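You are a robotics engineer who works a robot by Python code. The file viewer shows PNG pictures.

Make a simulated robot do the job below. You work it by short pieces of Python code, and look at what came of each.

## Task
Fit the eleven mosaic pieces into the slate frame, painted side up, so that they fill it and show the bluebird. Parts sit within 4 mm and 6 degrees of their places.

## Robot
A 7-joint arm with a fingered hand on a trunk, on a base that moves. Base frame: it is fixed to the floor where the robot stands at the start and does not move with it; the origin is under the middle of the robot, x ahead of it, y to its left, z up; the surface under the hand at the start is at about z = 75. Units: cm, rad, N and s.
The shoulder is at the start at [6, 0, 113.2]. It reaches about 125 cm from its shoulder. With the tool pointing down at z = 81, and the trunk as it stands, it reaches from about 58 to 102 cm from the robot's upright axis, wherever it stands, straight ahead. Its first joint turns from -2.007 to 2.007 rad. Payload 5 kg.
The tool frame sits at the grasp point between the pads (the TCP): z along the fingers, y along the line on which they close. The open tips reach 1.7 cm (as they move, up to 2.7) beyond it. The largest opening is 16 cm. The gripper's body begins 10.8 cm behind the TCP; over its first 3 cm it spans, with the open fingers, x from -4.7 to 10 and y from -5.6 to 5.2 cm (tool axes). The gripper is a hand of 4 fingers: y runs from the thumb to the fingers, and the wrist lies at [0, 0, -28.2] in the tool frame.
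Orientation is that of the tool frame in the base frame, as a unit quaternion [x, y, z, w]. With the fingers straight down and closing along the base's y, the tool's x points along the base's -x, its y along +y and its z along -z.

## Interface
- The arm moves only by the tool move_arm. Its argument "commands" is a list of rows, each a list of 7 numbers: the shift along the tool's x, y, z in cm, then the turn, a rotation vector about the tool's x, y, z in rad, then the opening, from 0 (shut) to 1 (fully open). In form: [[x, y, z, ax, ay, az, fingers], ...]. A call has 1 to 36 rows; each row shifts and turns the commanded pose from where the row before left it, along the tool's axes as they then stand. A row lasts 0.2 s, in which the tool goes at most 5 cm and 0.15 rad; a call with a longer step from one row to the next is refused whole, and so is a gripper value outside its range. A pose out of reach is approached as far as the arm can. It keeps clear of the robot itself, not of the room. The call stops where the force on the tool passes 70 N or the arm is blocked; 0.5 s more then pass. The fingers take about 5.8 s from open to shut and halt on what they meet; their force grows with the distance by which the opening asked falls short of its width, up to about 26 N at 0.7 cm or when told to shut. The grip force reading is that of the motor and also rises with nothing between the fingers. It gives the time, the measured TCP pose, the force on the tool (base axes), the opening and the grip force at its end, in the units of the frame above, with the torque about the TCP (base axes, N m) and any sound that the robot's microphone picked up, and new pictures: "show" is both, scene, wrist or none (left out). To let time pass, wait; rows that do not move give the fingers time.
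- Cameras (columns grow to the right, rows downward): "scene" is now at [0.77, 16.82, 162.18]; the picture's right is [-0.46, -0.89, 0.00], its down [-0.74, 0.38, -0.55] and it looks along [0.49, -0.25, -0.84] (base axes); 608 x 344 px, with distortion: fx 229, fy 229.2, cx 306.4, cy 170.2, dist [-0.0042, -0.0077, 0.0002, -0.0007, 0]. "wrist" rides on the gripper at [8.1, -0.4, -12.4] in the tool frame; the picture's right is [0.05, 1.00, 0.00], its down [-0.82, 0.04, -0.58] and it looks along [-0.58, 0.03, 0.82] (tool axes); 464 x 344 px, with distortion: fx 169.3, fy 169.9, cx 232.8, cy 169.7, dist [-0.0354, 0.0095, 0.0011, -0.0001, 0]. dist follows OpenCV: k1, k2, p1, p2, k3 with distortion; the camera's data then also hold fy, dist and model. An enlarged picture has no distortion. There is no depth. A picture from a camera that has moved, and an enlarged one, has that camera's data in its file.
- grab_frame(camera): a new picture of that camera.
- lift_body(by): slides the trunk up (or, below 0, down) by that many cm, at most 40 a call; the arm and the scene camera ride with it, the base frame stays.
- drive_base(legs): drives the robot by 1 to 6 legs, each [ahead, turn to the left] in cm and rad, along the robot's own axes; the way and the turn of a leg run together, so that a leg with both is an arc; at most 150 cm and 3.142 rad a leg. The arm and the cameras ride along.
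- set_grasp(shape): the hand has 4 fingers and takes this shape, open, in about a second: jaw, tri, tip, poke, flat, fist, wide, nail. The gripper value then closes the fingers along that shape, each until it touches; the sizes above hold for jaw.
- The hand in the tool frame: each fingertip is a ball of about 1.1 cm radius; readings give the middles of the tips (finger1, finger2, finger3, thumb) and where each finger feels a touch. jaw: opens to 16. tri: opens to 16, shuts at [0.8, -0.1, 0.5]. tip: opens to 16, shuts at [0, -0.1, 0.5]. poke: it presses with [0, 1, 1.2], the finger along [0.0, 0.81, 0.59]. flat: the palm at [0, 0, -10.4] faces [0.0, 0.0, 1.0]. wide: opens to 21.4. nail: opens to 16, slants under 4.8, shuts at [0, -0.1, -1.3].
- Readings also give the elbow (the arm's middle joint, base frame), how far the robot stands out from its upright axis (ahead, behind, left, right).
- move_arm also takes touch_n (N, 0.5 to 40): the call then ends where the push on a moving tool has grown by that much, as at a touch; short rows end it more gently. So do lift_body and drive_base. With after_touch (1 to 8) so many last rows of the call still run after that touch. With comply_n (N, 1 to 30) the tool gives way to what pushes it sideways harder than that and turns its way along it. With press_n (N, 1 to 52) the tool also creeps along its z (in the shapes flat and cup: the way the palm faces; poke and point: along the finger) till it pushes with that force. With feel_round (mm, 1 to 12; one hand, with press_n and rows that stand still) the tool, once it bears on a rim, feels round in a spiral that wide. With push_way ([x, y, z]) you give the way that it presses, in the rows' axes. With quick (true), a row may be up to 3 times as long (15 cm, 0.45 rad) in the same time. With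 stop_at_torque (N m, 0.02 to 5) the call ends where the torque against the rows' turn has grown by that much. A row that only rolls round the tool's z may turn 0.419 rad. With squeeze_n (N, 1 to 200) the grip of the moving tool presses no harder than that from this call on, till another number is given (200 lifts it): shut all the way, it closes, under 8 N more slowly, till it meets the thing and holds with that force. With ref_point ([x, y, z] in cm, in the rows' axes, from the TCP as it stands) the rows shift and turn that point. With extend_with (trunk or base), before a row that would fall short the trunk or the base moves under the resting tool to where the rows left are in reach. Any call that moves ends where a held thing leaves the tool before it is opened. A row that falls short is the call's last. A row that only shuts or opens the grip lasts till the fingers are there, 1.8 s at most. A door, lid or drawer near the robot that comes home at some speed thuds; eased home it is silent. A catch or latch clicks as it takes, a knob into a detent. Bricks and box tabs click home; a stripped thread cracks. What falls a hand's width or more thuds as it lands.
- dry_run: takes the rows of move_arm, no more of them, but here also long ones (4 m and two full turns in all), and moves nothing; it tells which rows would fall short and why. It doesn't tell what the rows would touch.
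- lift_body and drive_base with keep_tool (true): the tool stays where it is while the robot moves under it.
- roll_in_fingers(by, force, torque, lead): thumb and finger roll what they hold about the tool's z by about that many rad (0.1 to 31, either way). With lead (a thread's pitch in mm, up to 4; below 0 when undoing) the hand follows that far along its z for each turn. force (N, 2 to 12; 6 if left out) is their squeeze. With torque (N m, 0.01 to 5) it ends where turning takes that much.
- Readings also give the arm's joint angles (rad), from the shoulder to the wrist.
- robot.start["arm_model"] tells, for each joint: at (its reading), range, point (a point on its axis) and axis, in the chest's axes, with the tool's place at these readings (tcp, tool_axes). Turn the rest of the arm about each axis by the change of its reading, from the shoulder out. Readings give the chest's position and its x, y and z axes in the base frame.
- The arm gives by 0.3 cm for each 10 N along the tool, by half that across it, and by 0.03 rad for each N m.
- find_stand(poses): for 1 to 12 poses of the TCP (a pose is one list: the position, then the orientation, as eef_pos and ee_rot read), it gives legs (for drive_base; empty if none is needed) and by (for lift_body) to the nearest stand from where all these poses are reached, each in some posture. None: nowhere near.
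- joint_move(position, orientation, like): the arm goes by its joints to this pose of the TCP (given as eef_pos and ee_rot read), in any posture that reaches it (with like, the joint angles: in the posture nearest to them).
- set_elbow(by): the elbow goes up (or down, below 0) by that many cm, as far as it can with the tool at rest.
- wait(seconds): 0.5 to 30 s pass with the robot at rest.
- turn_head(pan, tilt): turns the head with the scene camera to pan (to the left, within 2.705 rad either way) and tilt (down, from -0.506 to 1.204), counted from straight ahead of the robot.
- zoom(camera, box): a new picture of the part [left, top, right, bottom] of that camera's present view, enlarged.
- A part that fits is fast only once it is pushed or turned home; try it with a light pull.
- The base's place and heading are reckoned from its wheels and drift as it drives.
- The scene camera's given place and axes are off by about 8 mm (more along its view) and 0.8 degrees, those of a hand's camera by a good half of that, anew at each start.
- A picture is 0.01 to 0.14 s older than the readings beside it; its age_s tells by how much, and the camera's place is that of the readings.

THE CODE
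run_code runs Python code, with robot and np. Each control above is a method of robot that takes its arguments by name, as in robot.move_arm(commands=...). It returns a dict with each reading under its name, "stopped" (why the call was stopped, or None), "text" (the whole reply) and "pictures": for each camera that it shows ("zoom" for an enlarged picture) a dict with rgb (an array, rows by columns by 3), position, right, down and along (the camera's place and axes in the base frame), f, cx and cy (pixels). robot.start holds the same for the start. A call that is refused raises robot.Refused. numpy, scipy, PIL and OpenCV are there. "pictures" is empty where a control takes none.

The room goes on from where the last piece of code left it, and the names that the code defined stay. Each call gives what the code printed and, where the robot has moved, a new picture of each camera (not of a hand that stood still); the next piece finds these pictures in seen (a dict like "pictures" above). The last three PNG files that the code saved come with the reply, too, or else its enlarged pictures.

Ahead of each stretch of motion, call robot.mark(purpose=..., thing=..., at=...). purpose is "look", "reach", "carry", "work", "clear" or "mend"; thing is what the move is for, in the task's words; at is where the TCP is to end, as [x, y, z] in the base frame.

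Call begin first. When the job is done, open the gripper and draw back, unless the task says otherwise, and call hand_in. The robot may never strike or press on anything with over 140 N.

Request:
begin()

```text
The code runs in /workdir/runs/start0.
clock: 0.0
eef_pos: [62.06, -15.39, 97.53]
ee_rot: [0.0, 1.0, 0.0, 0.0]
contact_force: [-0.6, 1.4, -0.5]
torque: [-0.05, -0.01, -0.01]
gripper_width: 16.02
finger_force: 0.0
shape: jaw
fingertips: [[2.96, 9.04, 0.81], [-0.04, 9.04, 0.72], [-3.04, 8.99, 0.66], [0.05, -9.19, 0.37]]
joint angles: [0.663, 0.456, 0.483, 1.997, -0.302, 0.757, -1.571]
elbow: [27.19, -14.25, 156.28]
trunk travel left (down, up): [-48.7, 50.3]
robot x, y, heading: [-0.27, -0.11, 0.003]
stands out: [67.4, 31.0, 35.0, 35.0]
chest position: [0.08, 0.02, 113.12]
chest axes: [[1.0, 0.0, -0.0001], [0.0, 1.0, 0.0], [0.0001, 0.0, 1.0]]
head pan, tilt: [-0.476, 0.99]
at 0 s; pictures: scene, wrist
```

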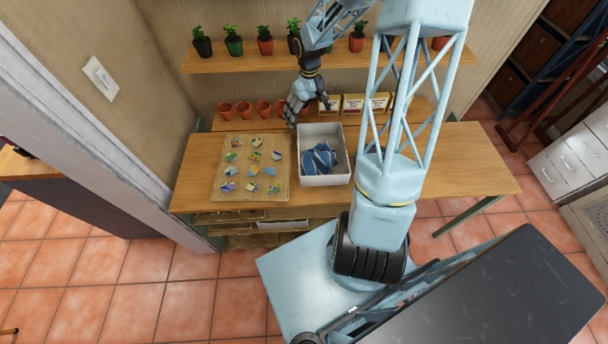

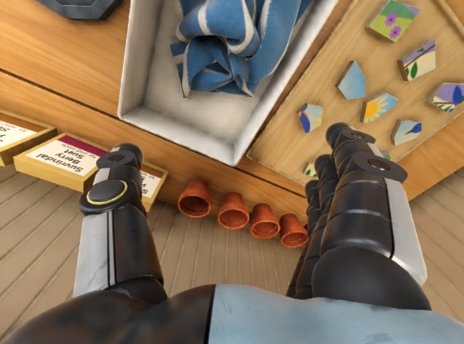

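```python
from PIL import Image
import json
s=robot.start
for k,v in s.items():
    if k not in('pictures',): print(k, v if k!='text' else '')
for c,p in s['pictures'].items():
    print(c,{k:(v if k!='rgb' else v.shape) for k,v in p.items()})
z=robot.zoom(camera='scene',box=[200,120,310,210])
p=z['pictures']['zoom']; print({k:(v if k!='rgb' else v.shape) for k,v in p.items()})
z2=robot.zoom(camera='wrist',box=[280,0,464,180])
z3=robot.zoom(camera='wrist',box=[0,0,180,130])
```

```text
stopped None
text 
clock 0.0
eef_pos [62.06, -15.39, 97.53]
ee_rot [0.0, 1.0, 0.0, 0.0]
contact_force [-0.6, 1.4, -0.5]
torque [-0.05, -0.01, -0.01]
gripper_width 16.02
finger_force 0.0
shape jaw
fingertips [[2.96, 9.04, 0.81], [-0.04, 9.04, 0.72], [-3.04, 8.99, 0.66], [0.05, -9.19, 0.37]]
joint angles [0.663, 0.456, 0.483, 1.997, -0.302, 0.757, -1.571]
elbow [27.19, -14.25, 156.28]
trunk travel left (down, up) [-48.7, 50.3]
robot x, y, heading [-0.27, -0.11, 0.003]
stands out [67.4, 31.0, 35.0, 35.0]
chest position [0.08, 0.02, 113.12]
chest axes [[1.0, 0.0, -0.0001], [0.0, 1.0, 0.0], [0.0001, 0.0, 1.0]]
head pan, tilt [-0.476, 0.99]
arm_model {'at': [0.66253, 0.45623, 0.48398, 1.99648, -0.30177, 0.75817, -1.57027], 'range': [[-1.95477, 1.95477], [-0.31416, 2.70526], [-2.56563, 2.56563], [0.03491, 2.56563], [-2.86234, 2.86234], [-2.00713, 2.00713], [-3.00197, 3.00197]], 'point': [[5.99, 0.0, -9.99], [5.99, 0.0, 0.01], [11.19, -4.06, 13.45], [27.27, -14.05, 43.14], [40.41, -15.32, 35.27], [61.96, -15.3, 12.53], [61.96, -15.29, 5.53]], 'axis': [[0.0001, 0.0, -1.0], [0.6152, 0.7884, 0.0], [0.3473, -0.271, 0.8977], [0.2152, 0.9548, 0.205], [0.6878, 0.0009, -0.7259], [-0.0006, 1.0, 0.0006], [0.0002, 0.0006, -1.0]], 'slides': [False, False, False, False, False, False, False], 'tcp': [61.97, -15.28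, -15.65], 'tool_axes': [[-1.0, 0.0, -0.0002], [0.0, 1.0, 0.0006], [0.0002, 0.0006, -1.0]]}
scene {'position': array([  0.77,  16.82, 162.18]), 'right': array([-0.4583, -0.8888,  0.    ]), 'down': array([-0.7426,  0.383 , -0.5494]), 'along': array([ 0.4883, -0.2518, -0.8355]), 'f': 229.0, 'cx': 306.4, 'cy': 170.2, 'fy': 229.2, 'dist': array([-0.0042, -0.0077,  0.0002, -0.0007,  0.    ]), 'model': 'radial', 'age_s': 0.037, 'rgb': (344, 608, 3)}
wrist {'position': array([ 53.98, -15.74, 109.94]), 'right': array([-0.0511,  0.9987,  0.0011]), 'down': array([0.8148, 0.041 , 0.5784]), 'along': array([ 0.5776,  0.0304, -0.8158]), 'f': 169.3, 'cx': 232.8, 'cy': 169.7, 'fy': 169.9, 'dist': array([-0.0354,  0.0095,  0.0011, -0.0001,  0.    ]), 'model': 'radial', 'age_s': 0.039, 'rgb': (344, 464, 3)}
{'position': array([  0.77,  16.82, 162.18]), 'right': array([-0.4583, -0.8888,  0.    ]), 'down': array([-0.7426,  0.383 , -0.5494]), 'along': array([ 0.4883, -0.2518, -0.8355]), 'f': 879.4, 'cx': 501.3, 'cy': 192.9, 'age_s': 0.037, 'rgb': (346, 608, 3)}
at 0 s; pictures: 002_zoom.png, 003_zoom.png, 004_zoom.png
```

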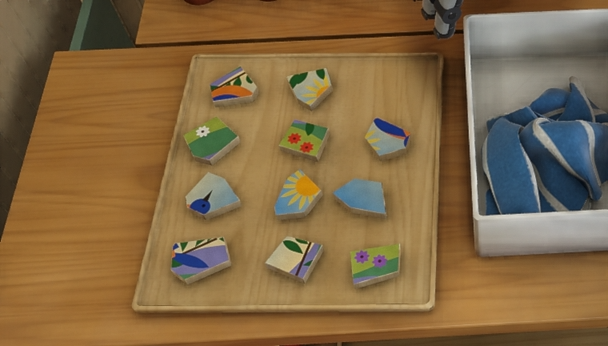

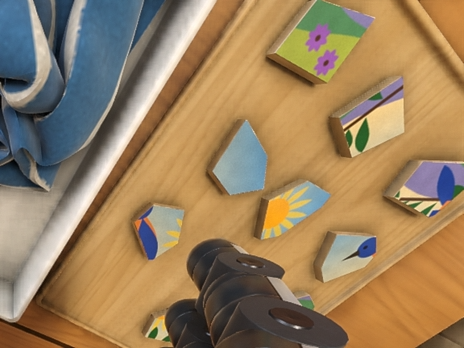

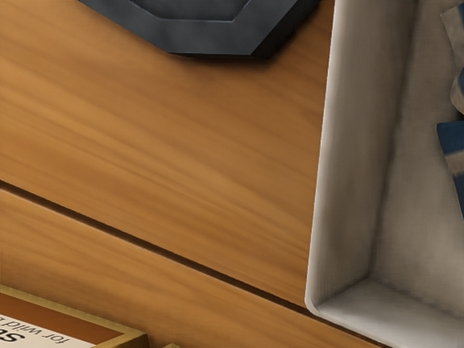

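```python
import cv2, pickle
from scipy.spatial.transform import Rotation as Rot
def camR(p): return np.array([p['right'],p['down'],p['along']],float)
def proj(p,X):
    X=np.asarray(X,float); c=(X-p['position'])@camR(p).T
    x=c[...,0]/c[...,2]; y=c[...,1]/c[...,2]
    if 'dist' in p and p['dist'] is not None:
        k1,k2,p1,p2,k3=p['dist']; r2=x*x+y*y
        f=1+k1*r2+k2*r2**2+k3*r2**3
        x,y=x*f+2*p1*x*y+p2*(r2+2*x*x), y*f+p1*(r2+2*y*y)+2*p2*x*y
    return np.stack([p['f']*x+p['cx'],p.get('fy',p['f'])*y+p['cy']],-1)
def ray(p,uv):
    uv=np.asarray(uv,float).reshape(-1,2)
    K=np.array([[p['f'],0,p['cx']],[0,p.get('fy',p['f']),p['cy']],[0,0,1]])
    n=cv2.undistortPoints(uv.reshape(-1,1,2),K,np.array(p['dist'],float) if 'dist' in p else None).reshape(-1,2)
    return np.c_[n,np.ones(len(n))]@camR(p)
def unproj(p,uv,z):
    d=ray(p,uv); t=(z-p['position'][2])/d[:,2]
    return p['position']+d*t[:,None]
def rect(p,c,z,half,ppc=30,ang=0.0,interp=cv2.INTER_CUBIC):
    # top view: up = base x turned by ang; right = -y turned
    hw,hh=half
    W,H=int(2*hw*ppc),int(2*hh*ppc)
    u,v=np.meshgrid((np.arange(W)-W/2)/ppc,(np.arange(H)-H/2)/ppc)
    up=np.array([np.cos(ang),np.sin(ang)]); rt=np.array([np.sin(ang),-np.cos(ang)])
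    xy=np.asarray(c[:2])+u[...,None]*rt-v[...,None]*up
    uv=proj(p,np.concatenate([xy,np.full(u.shape+(1,),z)],-1)).astype(np.float32)
    return cv2.remap(np.ascontiguousarray(p['rgb']),uv[...,0],uv[...,1],interp)
def save(im,n): Image.fromarray(np.asarray(im).astype(np.uint8)).save(n)
def zoom(c,box): return robot.zoom(camera=c,box=[float(b) for b in box])['pictures']['zoom']
S0=s['pictures']['scene'];W0=s['pictures']['wrist']
print(unproj(S0,[[170,212],[521,192],[478,122],[190,133],[211,200],[289,200],[289,134],[225,134],[300,186],[350,184]],75))
print(unproj(W0,[[70,19],[101,21],[38,0],[123,0],[80,0]],76))
save(cv2.resize(S0['rgb'],None,fx=2.5,fy=2.5,interpolation=cv2.INTER_CUBIC),'a.png')
save(cv2.resize(W0['rgb'],None,fx=2.5,fy=2.5,interpolation=cv2.INTER_CUBIC),'b.png')
z=zoom('scene',[280,80,530,220]); save(cv2.resize(z['rgb'],None,fx=2,fy=2,interpolation=cv2.INTER_CUBIC),'c.png')
```

```text
[[  59.08994734   49.26753469   75.        ]
 [  -0.97454605  -87.0358777    75.        ]
 [  37.10106729 -104.86875985   75.        ]
 [  99.16041993   32.95130515   75.        ]
 [  56.78051978   32.99967938   75.        ]
 [  41.7750619     3.89160343   75.        ]
 [  75.33990495  -11.68188668   75.        ]
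 [  90.2666929    17.24280553   75.        ]
 [  45.68084019   -3.20032439   75.        ]
 [  36.52858954  -23.13224642   75.        ]]
[[ 50.91231657 -40.94160033  76.        ]
 [ 50.93471254 -36.25944999  76.        ]
 [ 49.08197069 -44.47418841  76.        ]
 [ 48.41719042 -32.10167282  76.        ]
 [ 48.71484076 -38.40165769  76.        ]]
at 0 s; pictures: a.png, b.png, c.png
```

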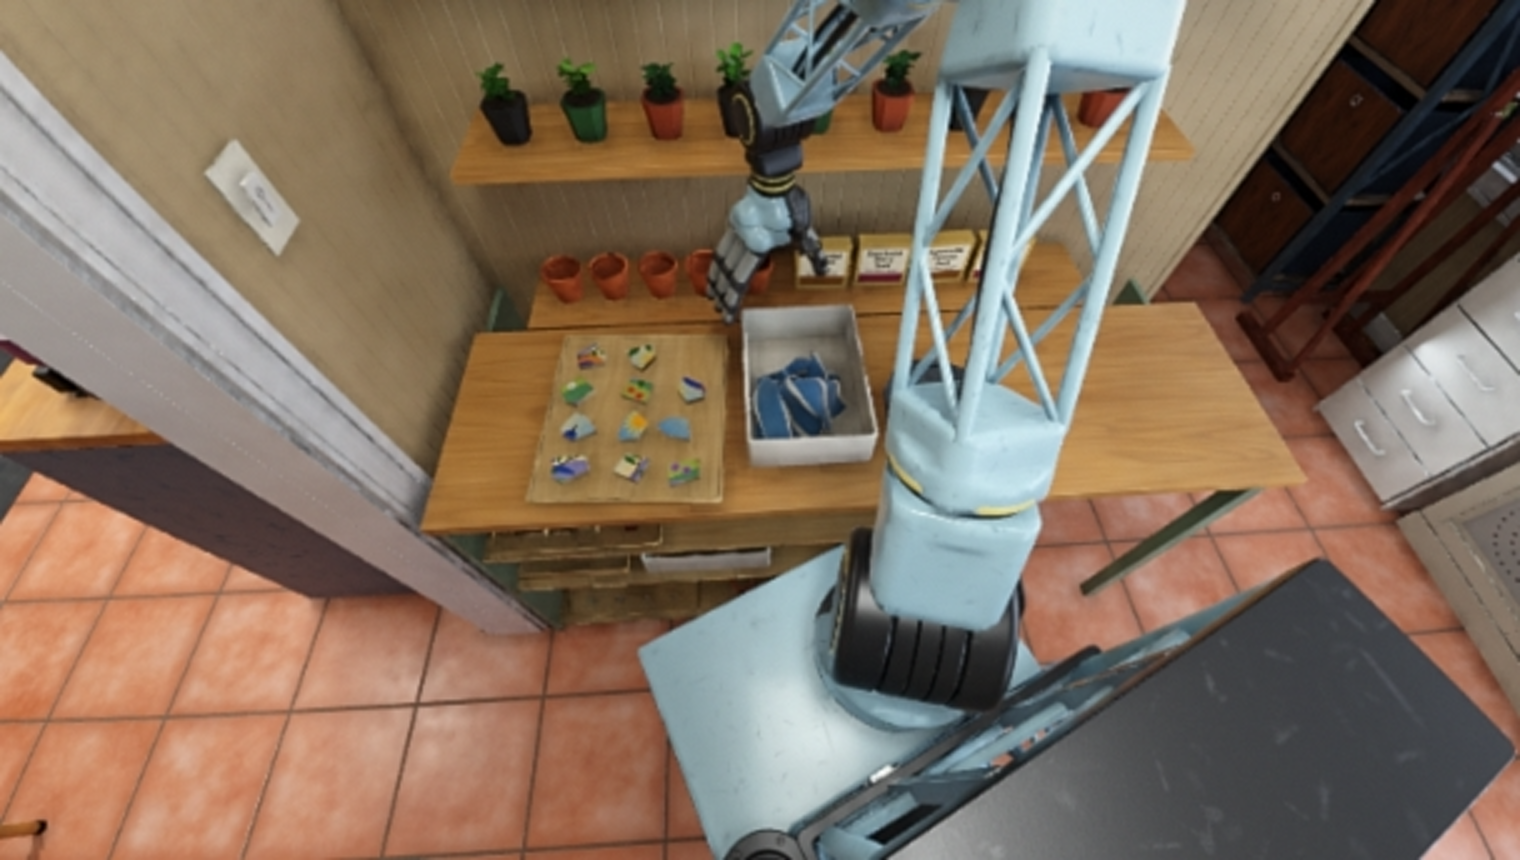

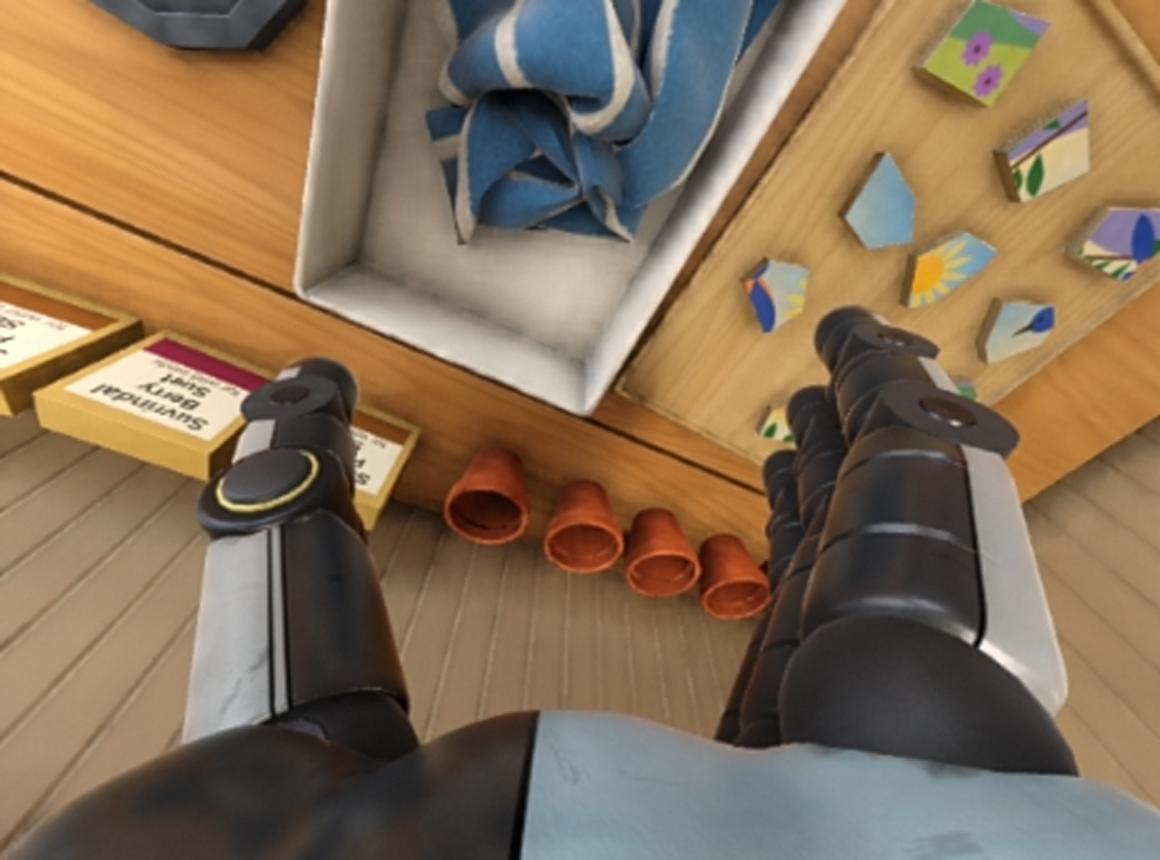

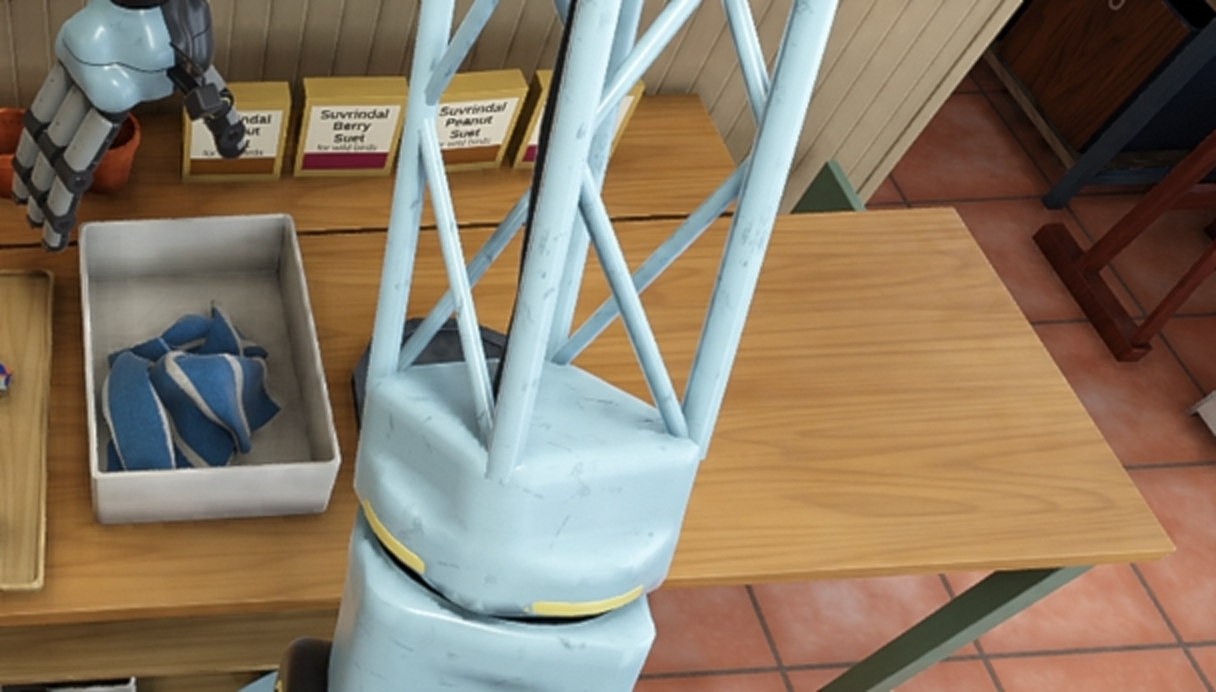

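```python
def zat(cam,base,X,k=6.0):
    u,v=proj(base,np.array(X,float))
    H,W=base['rgb'].shape[:2]
    w,h=W/k,H/k
    l=min(max(u-w/2,0),W-w); t=min(max(v-h/2,0),H-h)
    return zoom(cam,[l,t,l+w,t+h])
TA=np.arctan2(59.09+0.97,49.27+87.04); TA=-TA; print(TA)
sA=zoom('scene',[204,128,204+101.3,128+57.3]); sB=zoom('scene',[200,150,301.3,207.3])
print(sA['f'],sA['rgb'].shape)
save(cv2.resize(sA['rgb'],None,fx=2.5,fy=2.5,interpolation=cv2.INTER_CUBIC),'a.png')
save(cv2.resize(sB['rgb'],None,fx=2.5,fy=2.5,interpolation=cv2.INTER_CUBIC),'b.png')
poses=[[48,7,78,0,1,0,0],[83,13,78,0,1,0,0],[57,27,78,0,1,0,0],[42,-40,78,0,1,0,0],[35,-36,78,0,1,0,0]]
print(robot.find_stand(poses=poses)['text'])
```

```text
-0.4150205887424417
1373.5 (346, 608, 3)
legs: []
by: 0.0
at 0 s; pictures: scene, wrist, a.png, b.png
```

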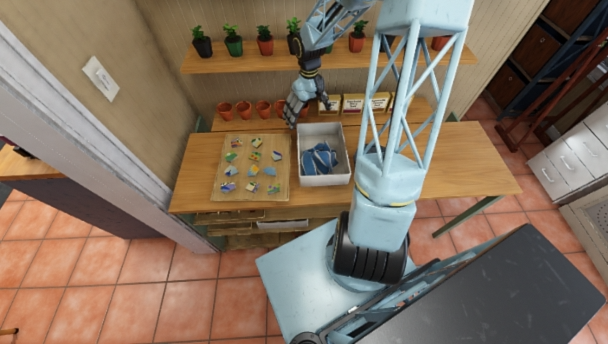

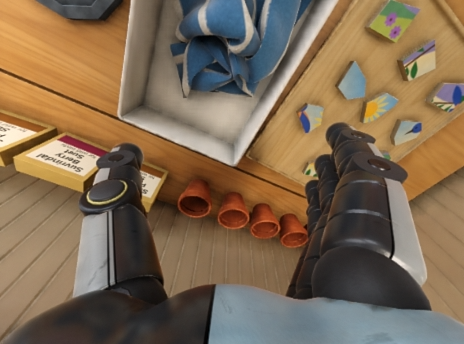

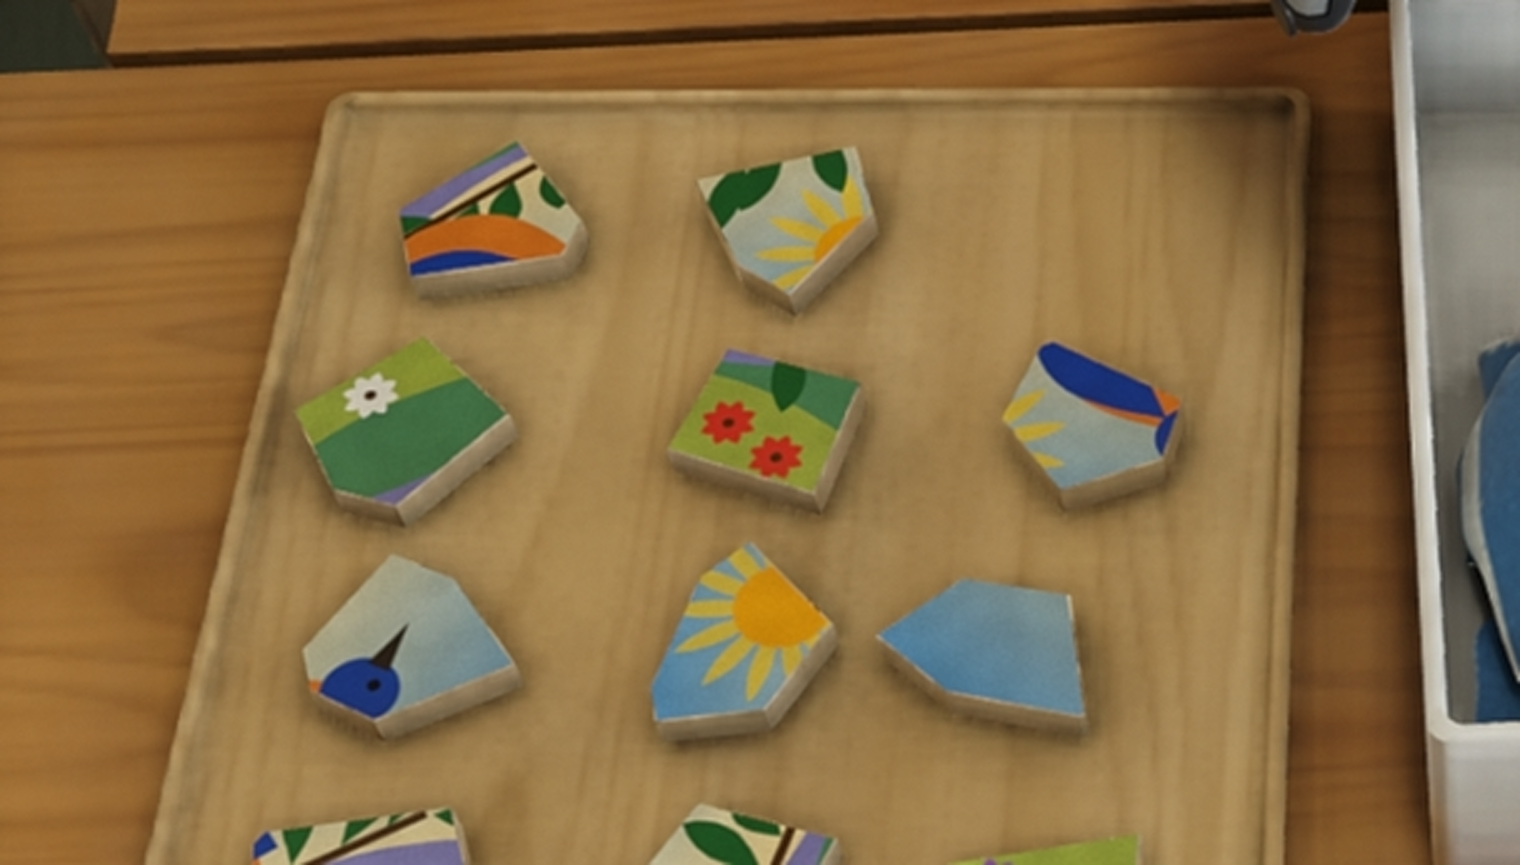

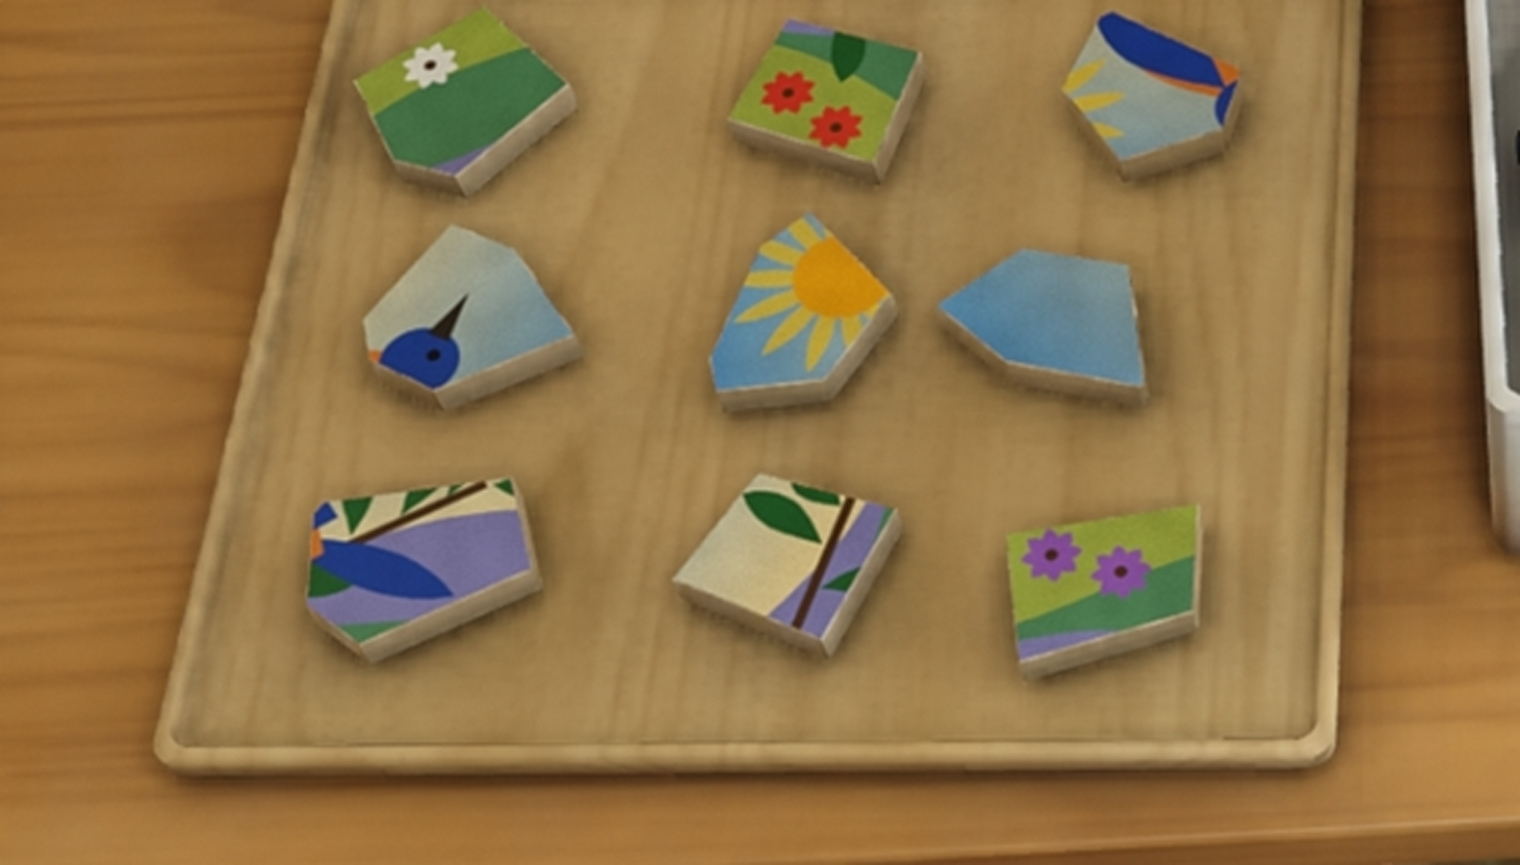

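```python
clk={'breast':(sA,[(402,210),(519,142),(582,221),(566,252),(411,277)]),
'leafsun':(sA,[(698,181),(856,147),(873,211),(791,291),(737,268)]),
'white':(sA,[(295,413),(423,338),(511,414),(399,506),(335,491)]),
'red':(sA,[(729,349),(862,383),(818,493),(667,449)]),
'wing':(sA,[(1042,346),(1055,342),(1179,397),(1164,456),(1061,489),(1002,419)]),
'head':(sA,[(393,554),(453,577),(515,663),(377,719),(310,692),(303,651)]),
'sun':(sA,[(751,543),(831,623),(768,709),(658,721),(652,690),(702,577)]),
'sky':(sA,[(877,636),(963,578),(1070,595),(1084,717),(946,690)]),
'tail':(sB,[(313,515),(327,501),(511,478),(530,569),(360,642),(307,604)]),
'branch':(sB,[(759,474),(896,509),(823,640),(673,579)]),
'purple':(sB,[(1006,535),(1199,505),(1196,611),(1020,662)])}
names=list(clk)
P0={n:unproj(p,(np.array(c)+0.5)/2.5-0.5,77)[:,:2] for n,(p,c) in clk.items()}
def area(P): return 0.5*np.sum(P[:,0]*np.roll(P[:,1],-1)-P[:,1]*np.roll(P[:,0],-1))
def cen(P):
    Q=np.roll(P,-1,0); cr=P[:,0]*Q[:,1]-P[:,1]*Q[:,0]
    return ((P+Q)*cr[:,None]).sum(0)/(3*cr.sum())
for n in names:
    P=P0[n]; print(n,cen(P).round(1),round(area(P),1),np.linalg.norm(np.roll(P,-1,0)-P,axis=1).round(2))
print(sum(area(P) for P in P0.values()))
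WZ0={n:zat('wrist',W0,[*cen(P0[n]),77],5) for n in ['wing','sky','sun','head','branch','purple']}
l=list(WZ0.values())
save(np.vstack([np.hstack([x['rgb'] for x in l[:3]]),np.hstack([x['rgb'] for x in l[3:]])]),'a.png')
print(l[0]['rgb'].shape)
tiles=[]
for n in names:
    im=rect(clk[n][0],cen(P0[n]),77,(4,4),45,0).copy()
    c=cen(P0[n])
    for i,q in enumerate(P0[n]):
        u=int(180-(q[1]-c[1])*45); v=int(180-(q[0]-c[0])*45)
        cv2.circle(im,(u,v),2,(255,0,0),-1); cv2.putText(im,str(i),(u+3,v-3),0,0.5,(255,255,255),1)
    cv2.putText(im,n,(5,18),0,0.6,(255,255,255),2); tiles.append(im)
tiles.append(tiles[0]*0)
save(np.vstack([np.hstack(tiles[i*4:i*4+4]) for i in range(3)]),'b.png')
```

```text
breast [80.4 13.8] -20.3 [4.4  4.24 1.33 4.89 2.89]
leafsun [76.2  5.1] -21.0 [5.19 2.86 4.01 2.06 4.03]
white [73.7 18.9] -24.3 [4.54 4.43 4.5  2.13 3.49]
red [68.6  8.6] -20.3 [4.53 4.31 5.12 4.14]
wing [64.2 -0.2] -19.5 [0.43 4.57 2.3  3.32 3.35 3.04]
head [65.8 21.2] -21.8 [2.13 3.88 4.19 2.34 1.52 4.04]
sun [61.3 12.3] -20.1 [3.99 3.37 3.19 1.12 4.13 1.81]
sky [57.7  5.6] -19.6 [3.15 3.32 4.36 4.23 2.93]
tail [58.5 24.8] -23.4 [0.55 5.19 3.16 4.93 2.1  2.91]
branch [53.7 15.4] -19.1 [4.23 4.49 4.87 3.96]
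purple [48.8  7.8] -19.7 [5.52 3.43 5.05 4.12]
-229.0797122182556
(348, 464, 3)
at 0 s; pictures: a.png, b.png
```

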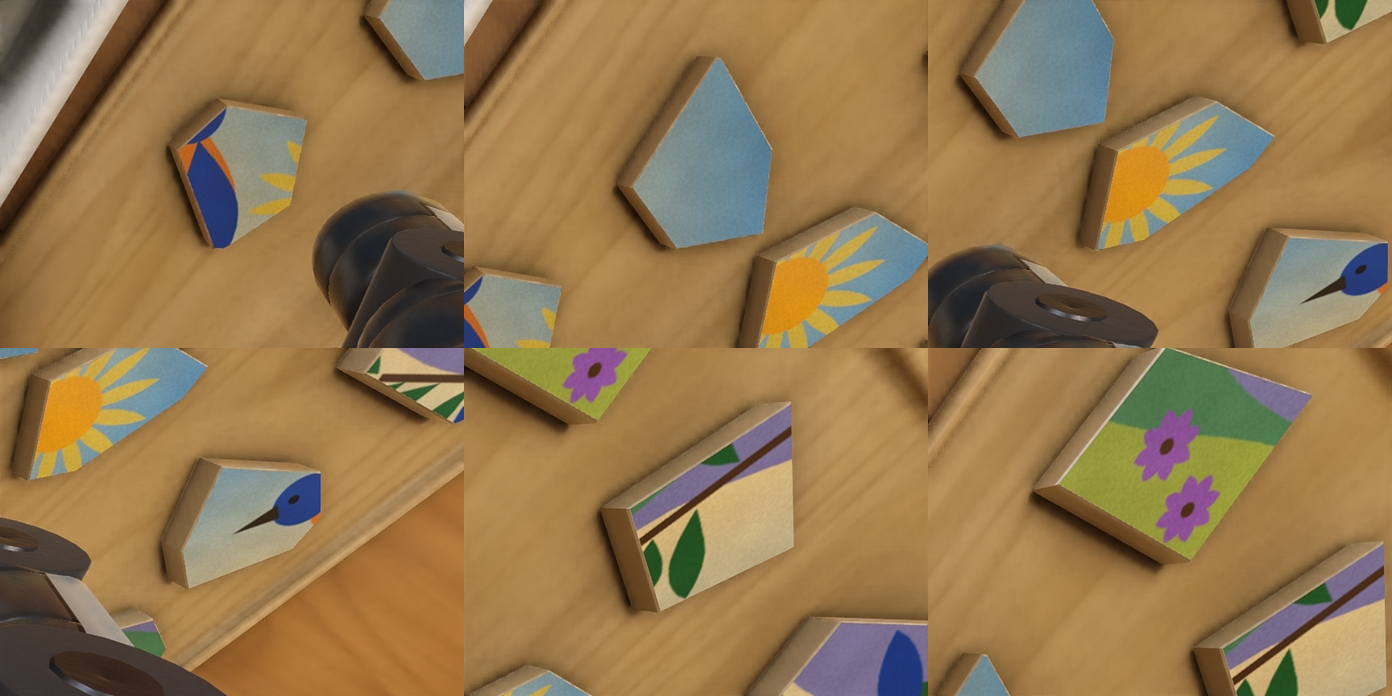

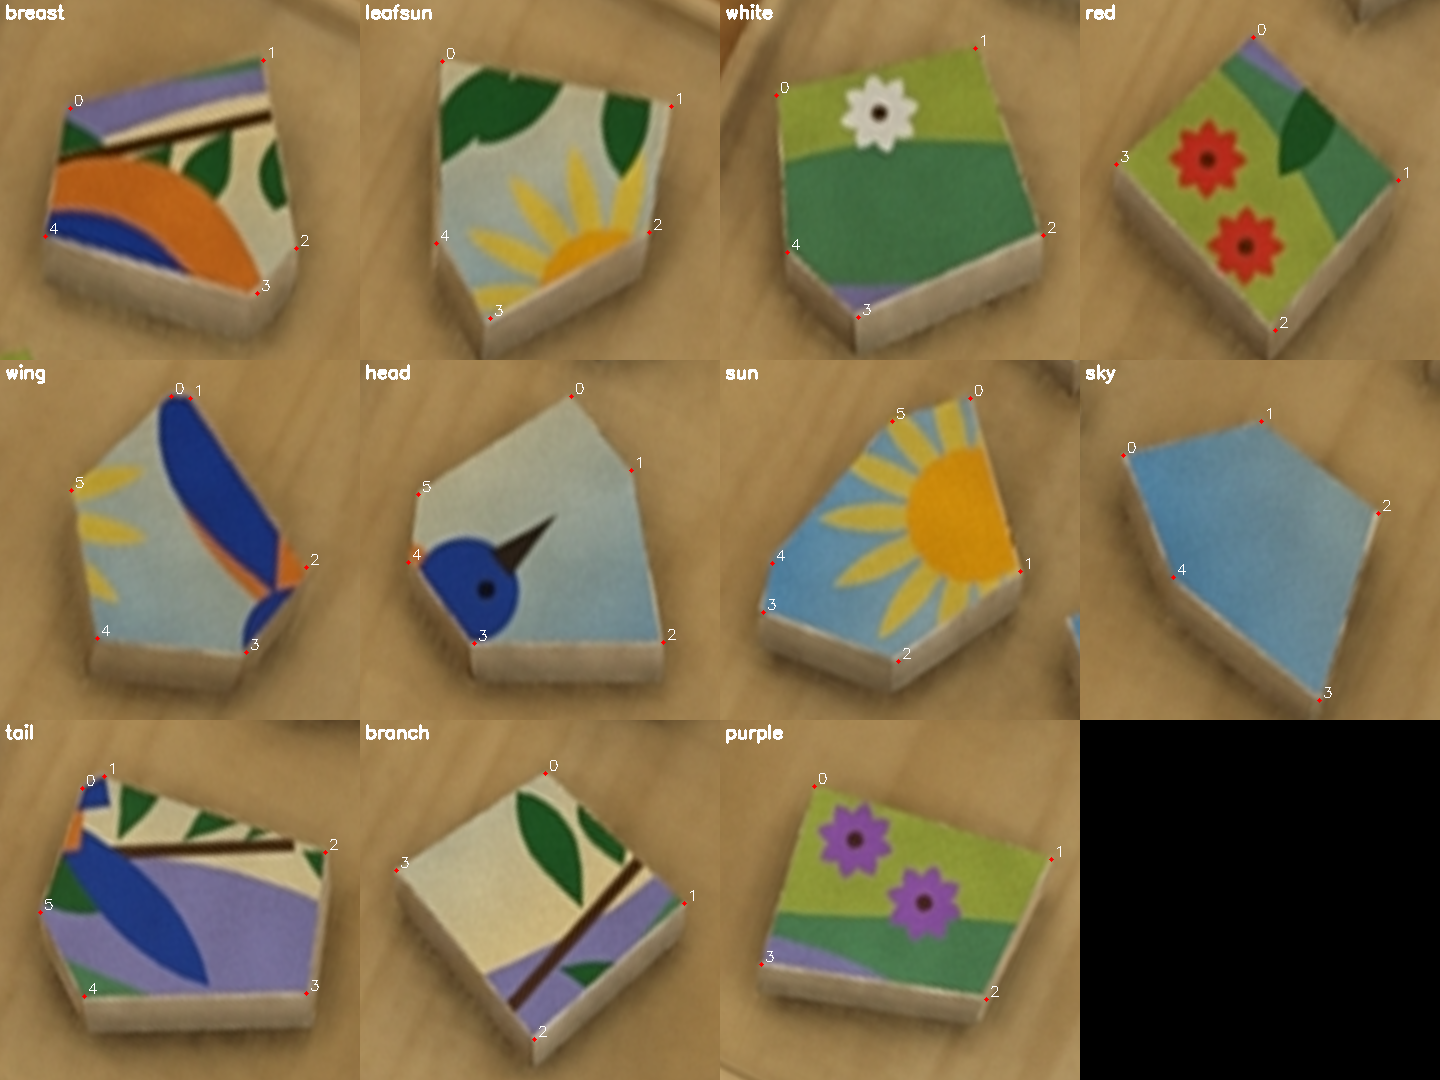

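```python
from scipy.optimize import least_squares
M=[('breast',0,'white',2),('breast',1,'branch',0),('breast',2,'head',4),('breast',3,'wing',1),('breast',4,'tail',5),
('leafsun',0,'tail',1),('leafsun',1,'wing',5),('leafsun',2,'sun',0),('white',1,'red',1),('white',3,'tail',4),('white',4,'purple',1),
('red',0,'branch',1),('wing',0,'tail',0),('wing',2,'head',3),('wing',3,'sky',1),('wing',4,'sun',1),('head',2,'sky',2),('head',5,'branch',3),('sun',2,'sky',0),('tail',3,'purple',2)]
def R2(a): return np.array([[np.cos(a),-np.sin(a)],[np.sin(a),np.cos(a)]])
def tf(P,x): return P@R2(x[2]).T+x[:2]
L={n:P0[n]-cen(P0[n]) for n in names}
def edge(P,i): return P[i],P[(i+1)%len(P)]
def assemble(L,M,g=0.15):
    pose={'breast':np.array([0,0,np.pi])}
    while len(pose)<11:
        for a,i,b,j in sorted(M+[(b,j,a,i) for a,i,b,j in M],key=lambda m:-np.linalg.norm(np.subtract(*edge(L[m[0]],m[1])))):
            if a in pose and b not in pose:
                p,q=edge(tf(L[a],pose[a]),i); r,t=edge(L[b],j)
                an=np.arctan2(*(p-q)[::-1])-np.arctan2(*(t-r)[::-1])
                pose[b]=np.r_[(p+q)/2-R2(an)@(r+t)/2,an]; break
    def res(x):
        ps={n:x[3*k:3*k+3] for k,n in enumerate(names)}; o=list((ps['breast']-[0,0,np.pi]))
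        for a,i,b,j in M:
            p,q=edge(tf(L[a],ps[a]),i); r,t=edge(tf(L[b],ps[b]),j)
            d=(q-p)/np.linalg.norm(q-p); nn=np.array([-d[1],d[0]])
            o+=list(p+g*nn-t)+list(q+g*nn-r)
        return np.array(o)
    r=least_squares(res,np.concatenate([pose[n] for n in names]))
    print('rms',np.sqrt(np.mean(r.fun**2)),np.abs(r.fun[3:]).reshape(-1,4).max(1).round(2))
    return {n:r.x[3*k:3*k+3] for k,n in enumerate(names)}
def render(A,L,src,ppc=50,half=11):
    W=2*half*ppc; out=np.zeros((W,W,3),np.uint8)
    u,v=np.meshgrid(np.arange(W),np.arange(W)); xy=np.stack([-(v-W/2)/ppc,-(u-W/2)/ppc],-1)
    for n in names:
        p,x,z=src[n]
        loc=(xy-A[n][:2])@R2(A[n][2]); w=loc@R2(x[2]).T+x[:2]
        uv=proj(p,np.concatenate([w,np.full((W,W,1),z)],-1)).astype(np.float32)
        im=cv2.remap(np.ascontiguousarray(p['rgb']),uv[...,0],uv[...,1],cv2.INTER_CUBIC)
        P=tf(L[n],A[n]); m=np.zeros((W,W),np.uint8)
        cv2.fillPoly(m,[np.c_[W/2-P[:,1]*ppc,W/2-P[:,0]*ppc].round().astype(np.int32)],1)
        out[m>0]=im[m>0]
    return out
src={n:(clk[n][0],np.r_[cen(P0[n]),0],77) for n in names}
A=assemble(L,M)
save(render(A,L,src),'a.png')
```

```text
rms 0.05037464884886859 [0.05 0.05 0.13 0.2  0.13 0.01 0.11 0.05 0.06 0.02 0.04 0.03 0.09 0.07
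 0.04 0.04 0.1  0.06 0.05 0.08]
at 0 s; pictures: a.png
```

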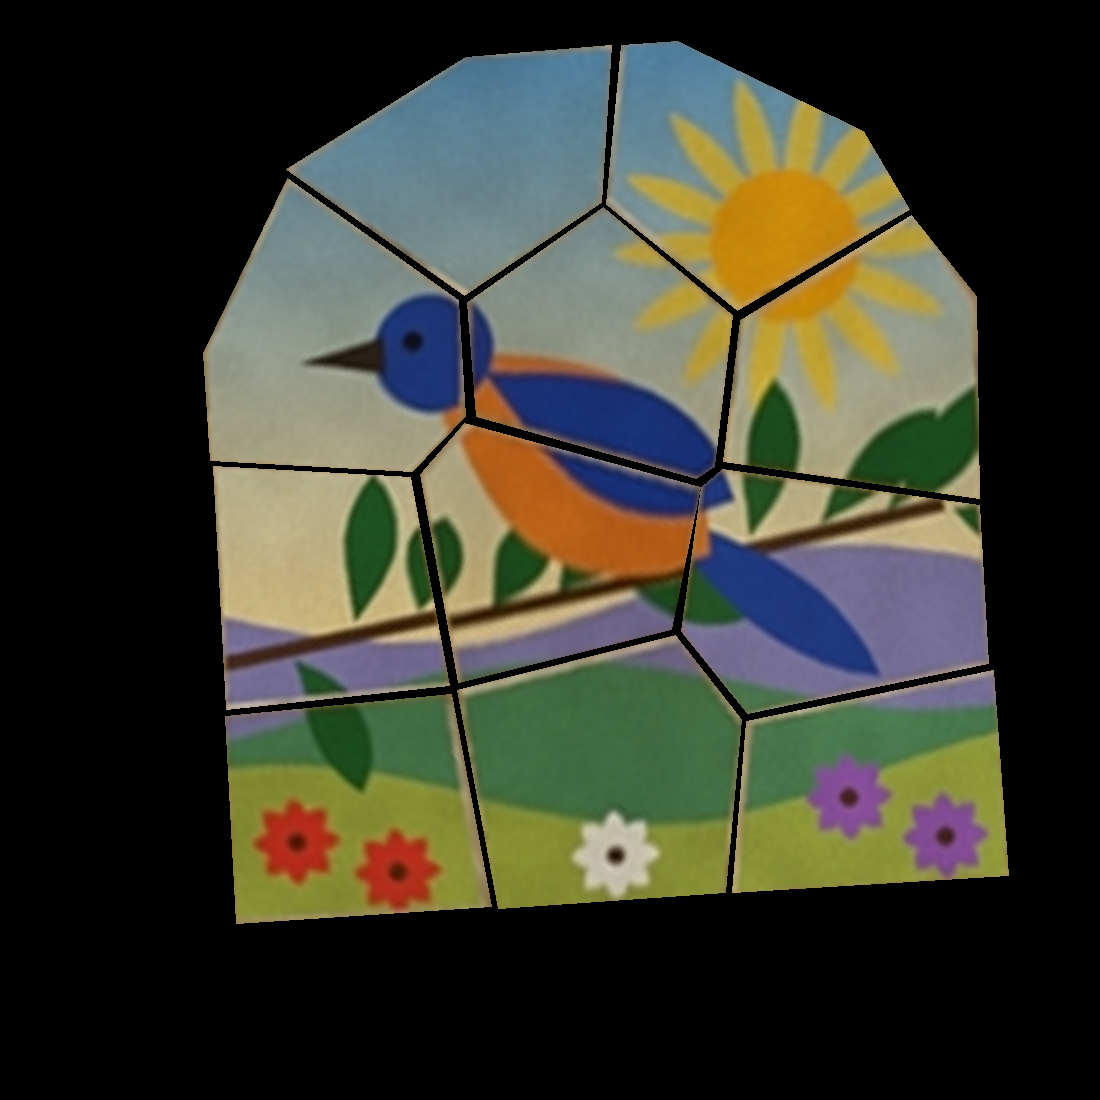

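```python
f1=zoom('wrist',[30,0,130,75]); f2=zoom('scene',[330,130,431.3,187.3]); h1=zoom('scene',[260,80,361.3,137.3])
up=lambda p,k=2.5: cv2.resize(p['rgb'] if isinstance(p,dict) else p,None,fx=k,fy=k,interpolation=cv2.INTER_CUBIC)
save(up(f1),'a.png'); save(up(f2),'b.png'); save(up(h1),'c.png')
def triang(obs):
    Aa=np.zeros((3,3));b=np.zeros(3)
    for p,uv in obs:
        d=ray(p,uv)[0]; d/=np.linalg.norm(d); Q=np.eye(3)-np.outer(d,d); Aa+=Q; b+=Q@p['position']
    X=np.linalg.solve(Aa,b); return X,[np.round(proj(p,X)-uv,1) for p,uv in obs]
sc=lambda n,i:(clk[n][0],(np.array(clk[n][1][i])+.5)/2.5-.5)
print(triang([sc('wing',4),(WZ0['wing'],(306,120))]))
print(triang([sc('sky',0),(WZ0['sky'],(764-464,232))]))
print(triang([sc('branch',3),(WZ0['branch'],(793-464,547-348))]))
print(triang([sc('branch',1),(WZ0['branch'],(629-464,508-348))]))
print(triang([sc('purple',1),(WZ0['purple'],(1058-928,485-348))]))
for z in (75.5,75.7,75.9,76.1): print(z,unproj(WZ0['branch'],(603-464,509-348),z),unproj(WZ0['branch'],(629-464,508-348),77))
```

```text
(array([61.63894127,  1.75940831, 77.57291808]), [array([-0.7, -0.5]), array([-0.7, -1.5])])
(array([59.24985167,  8.67253329, 77.53127308]), [array([-0.9, -0.8]), array([-0.9, -2.2])])
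(array([54.16349645, 18.59013664, 77.42399312]), [array([-1.2, -1. ]), array([-1.1, -3. ])])
(array([53.38174508, 12.21544037, 77.47050678]), [array([-1.2, -0.8]), array([-1.1, -2.8])])
(array([49.61142457,  4.53453762, 77.41275434]), [array([-1.8, -0.9]), array([-2.1, -4.3])])
75.5 [[53.49783866 13.10060436 75.5       ]] [[53.4463391  12.70892069 77.        ]]
75.7 [[53.50063866 12.93312118 75.7       ]] [[53.4463391  12.70892069 77.        ]]
75.9 [[53.50343867 12.765638   75.9       ]] [[53.4463391  12.70892069 77.        ]]
76.1 [[53.50623868 12.59815481 76.1       ]] [[53.4463391  12.70892069 77.        ]]
at 0 s; pictures: a.png, b.png, c.png
```

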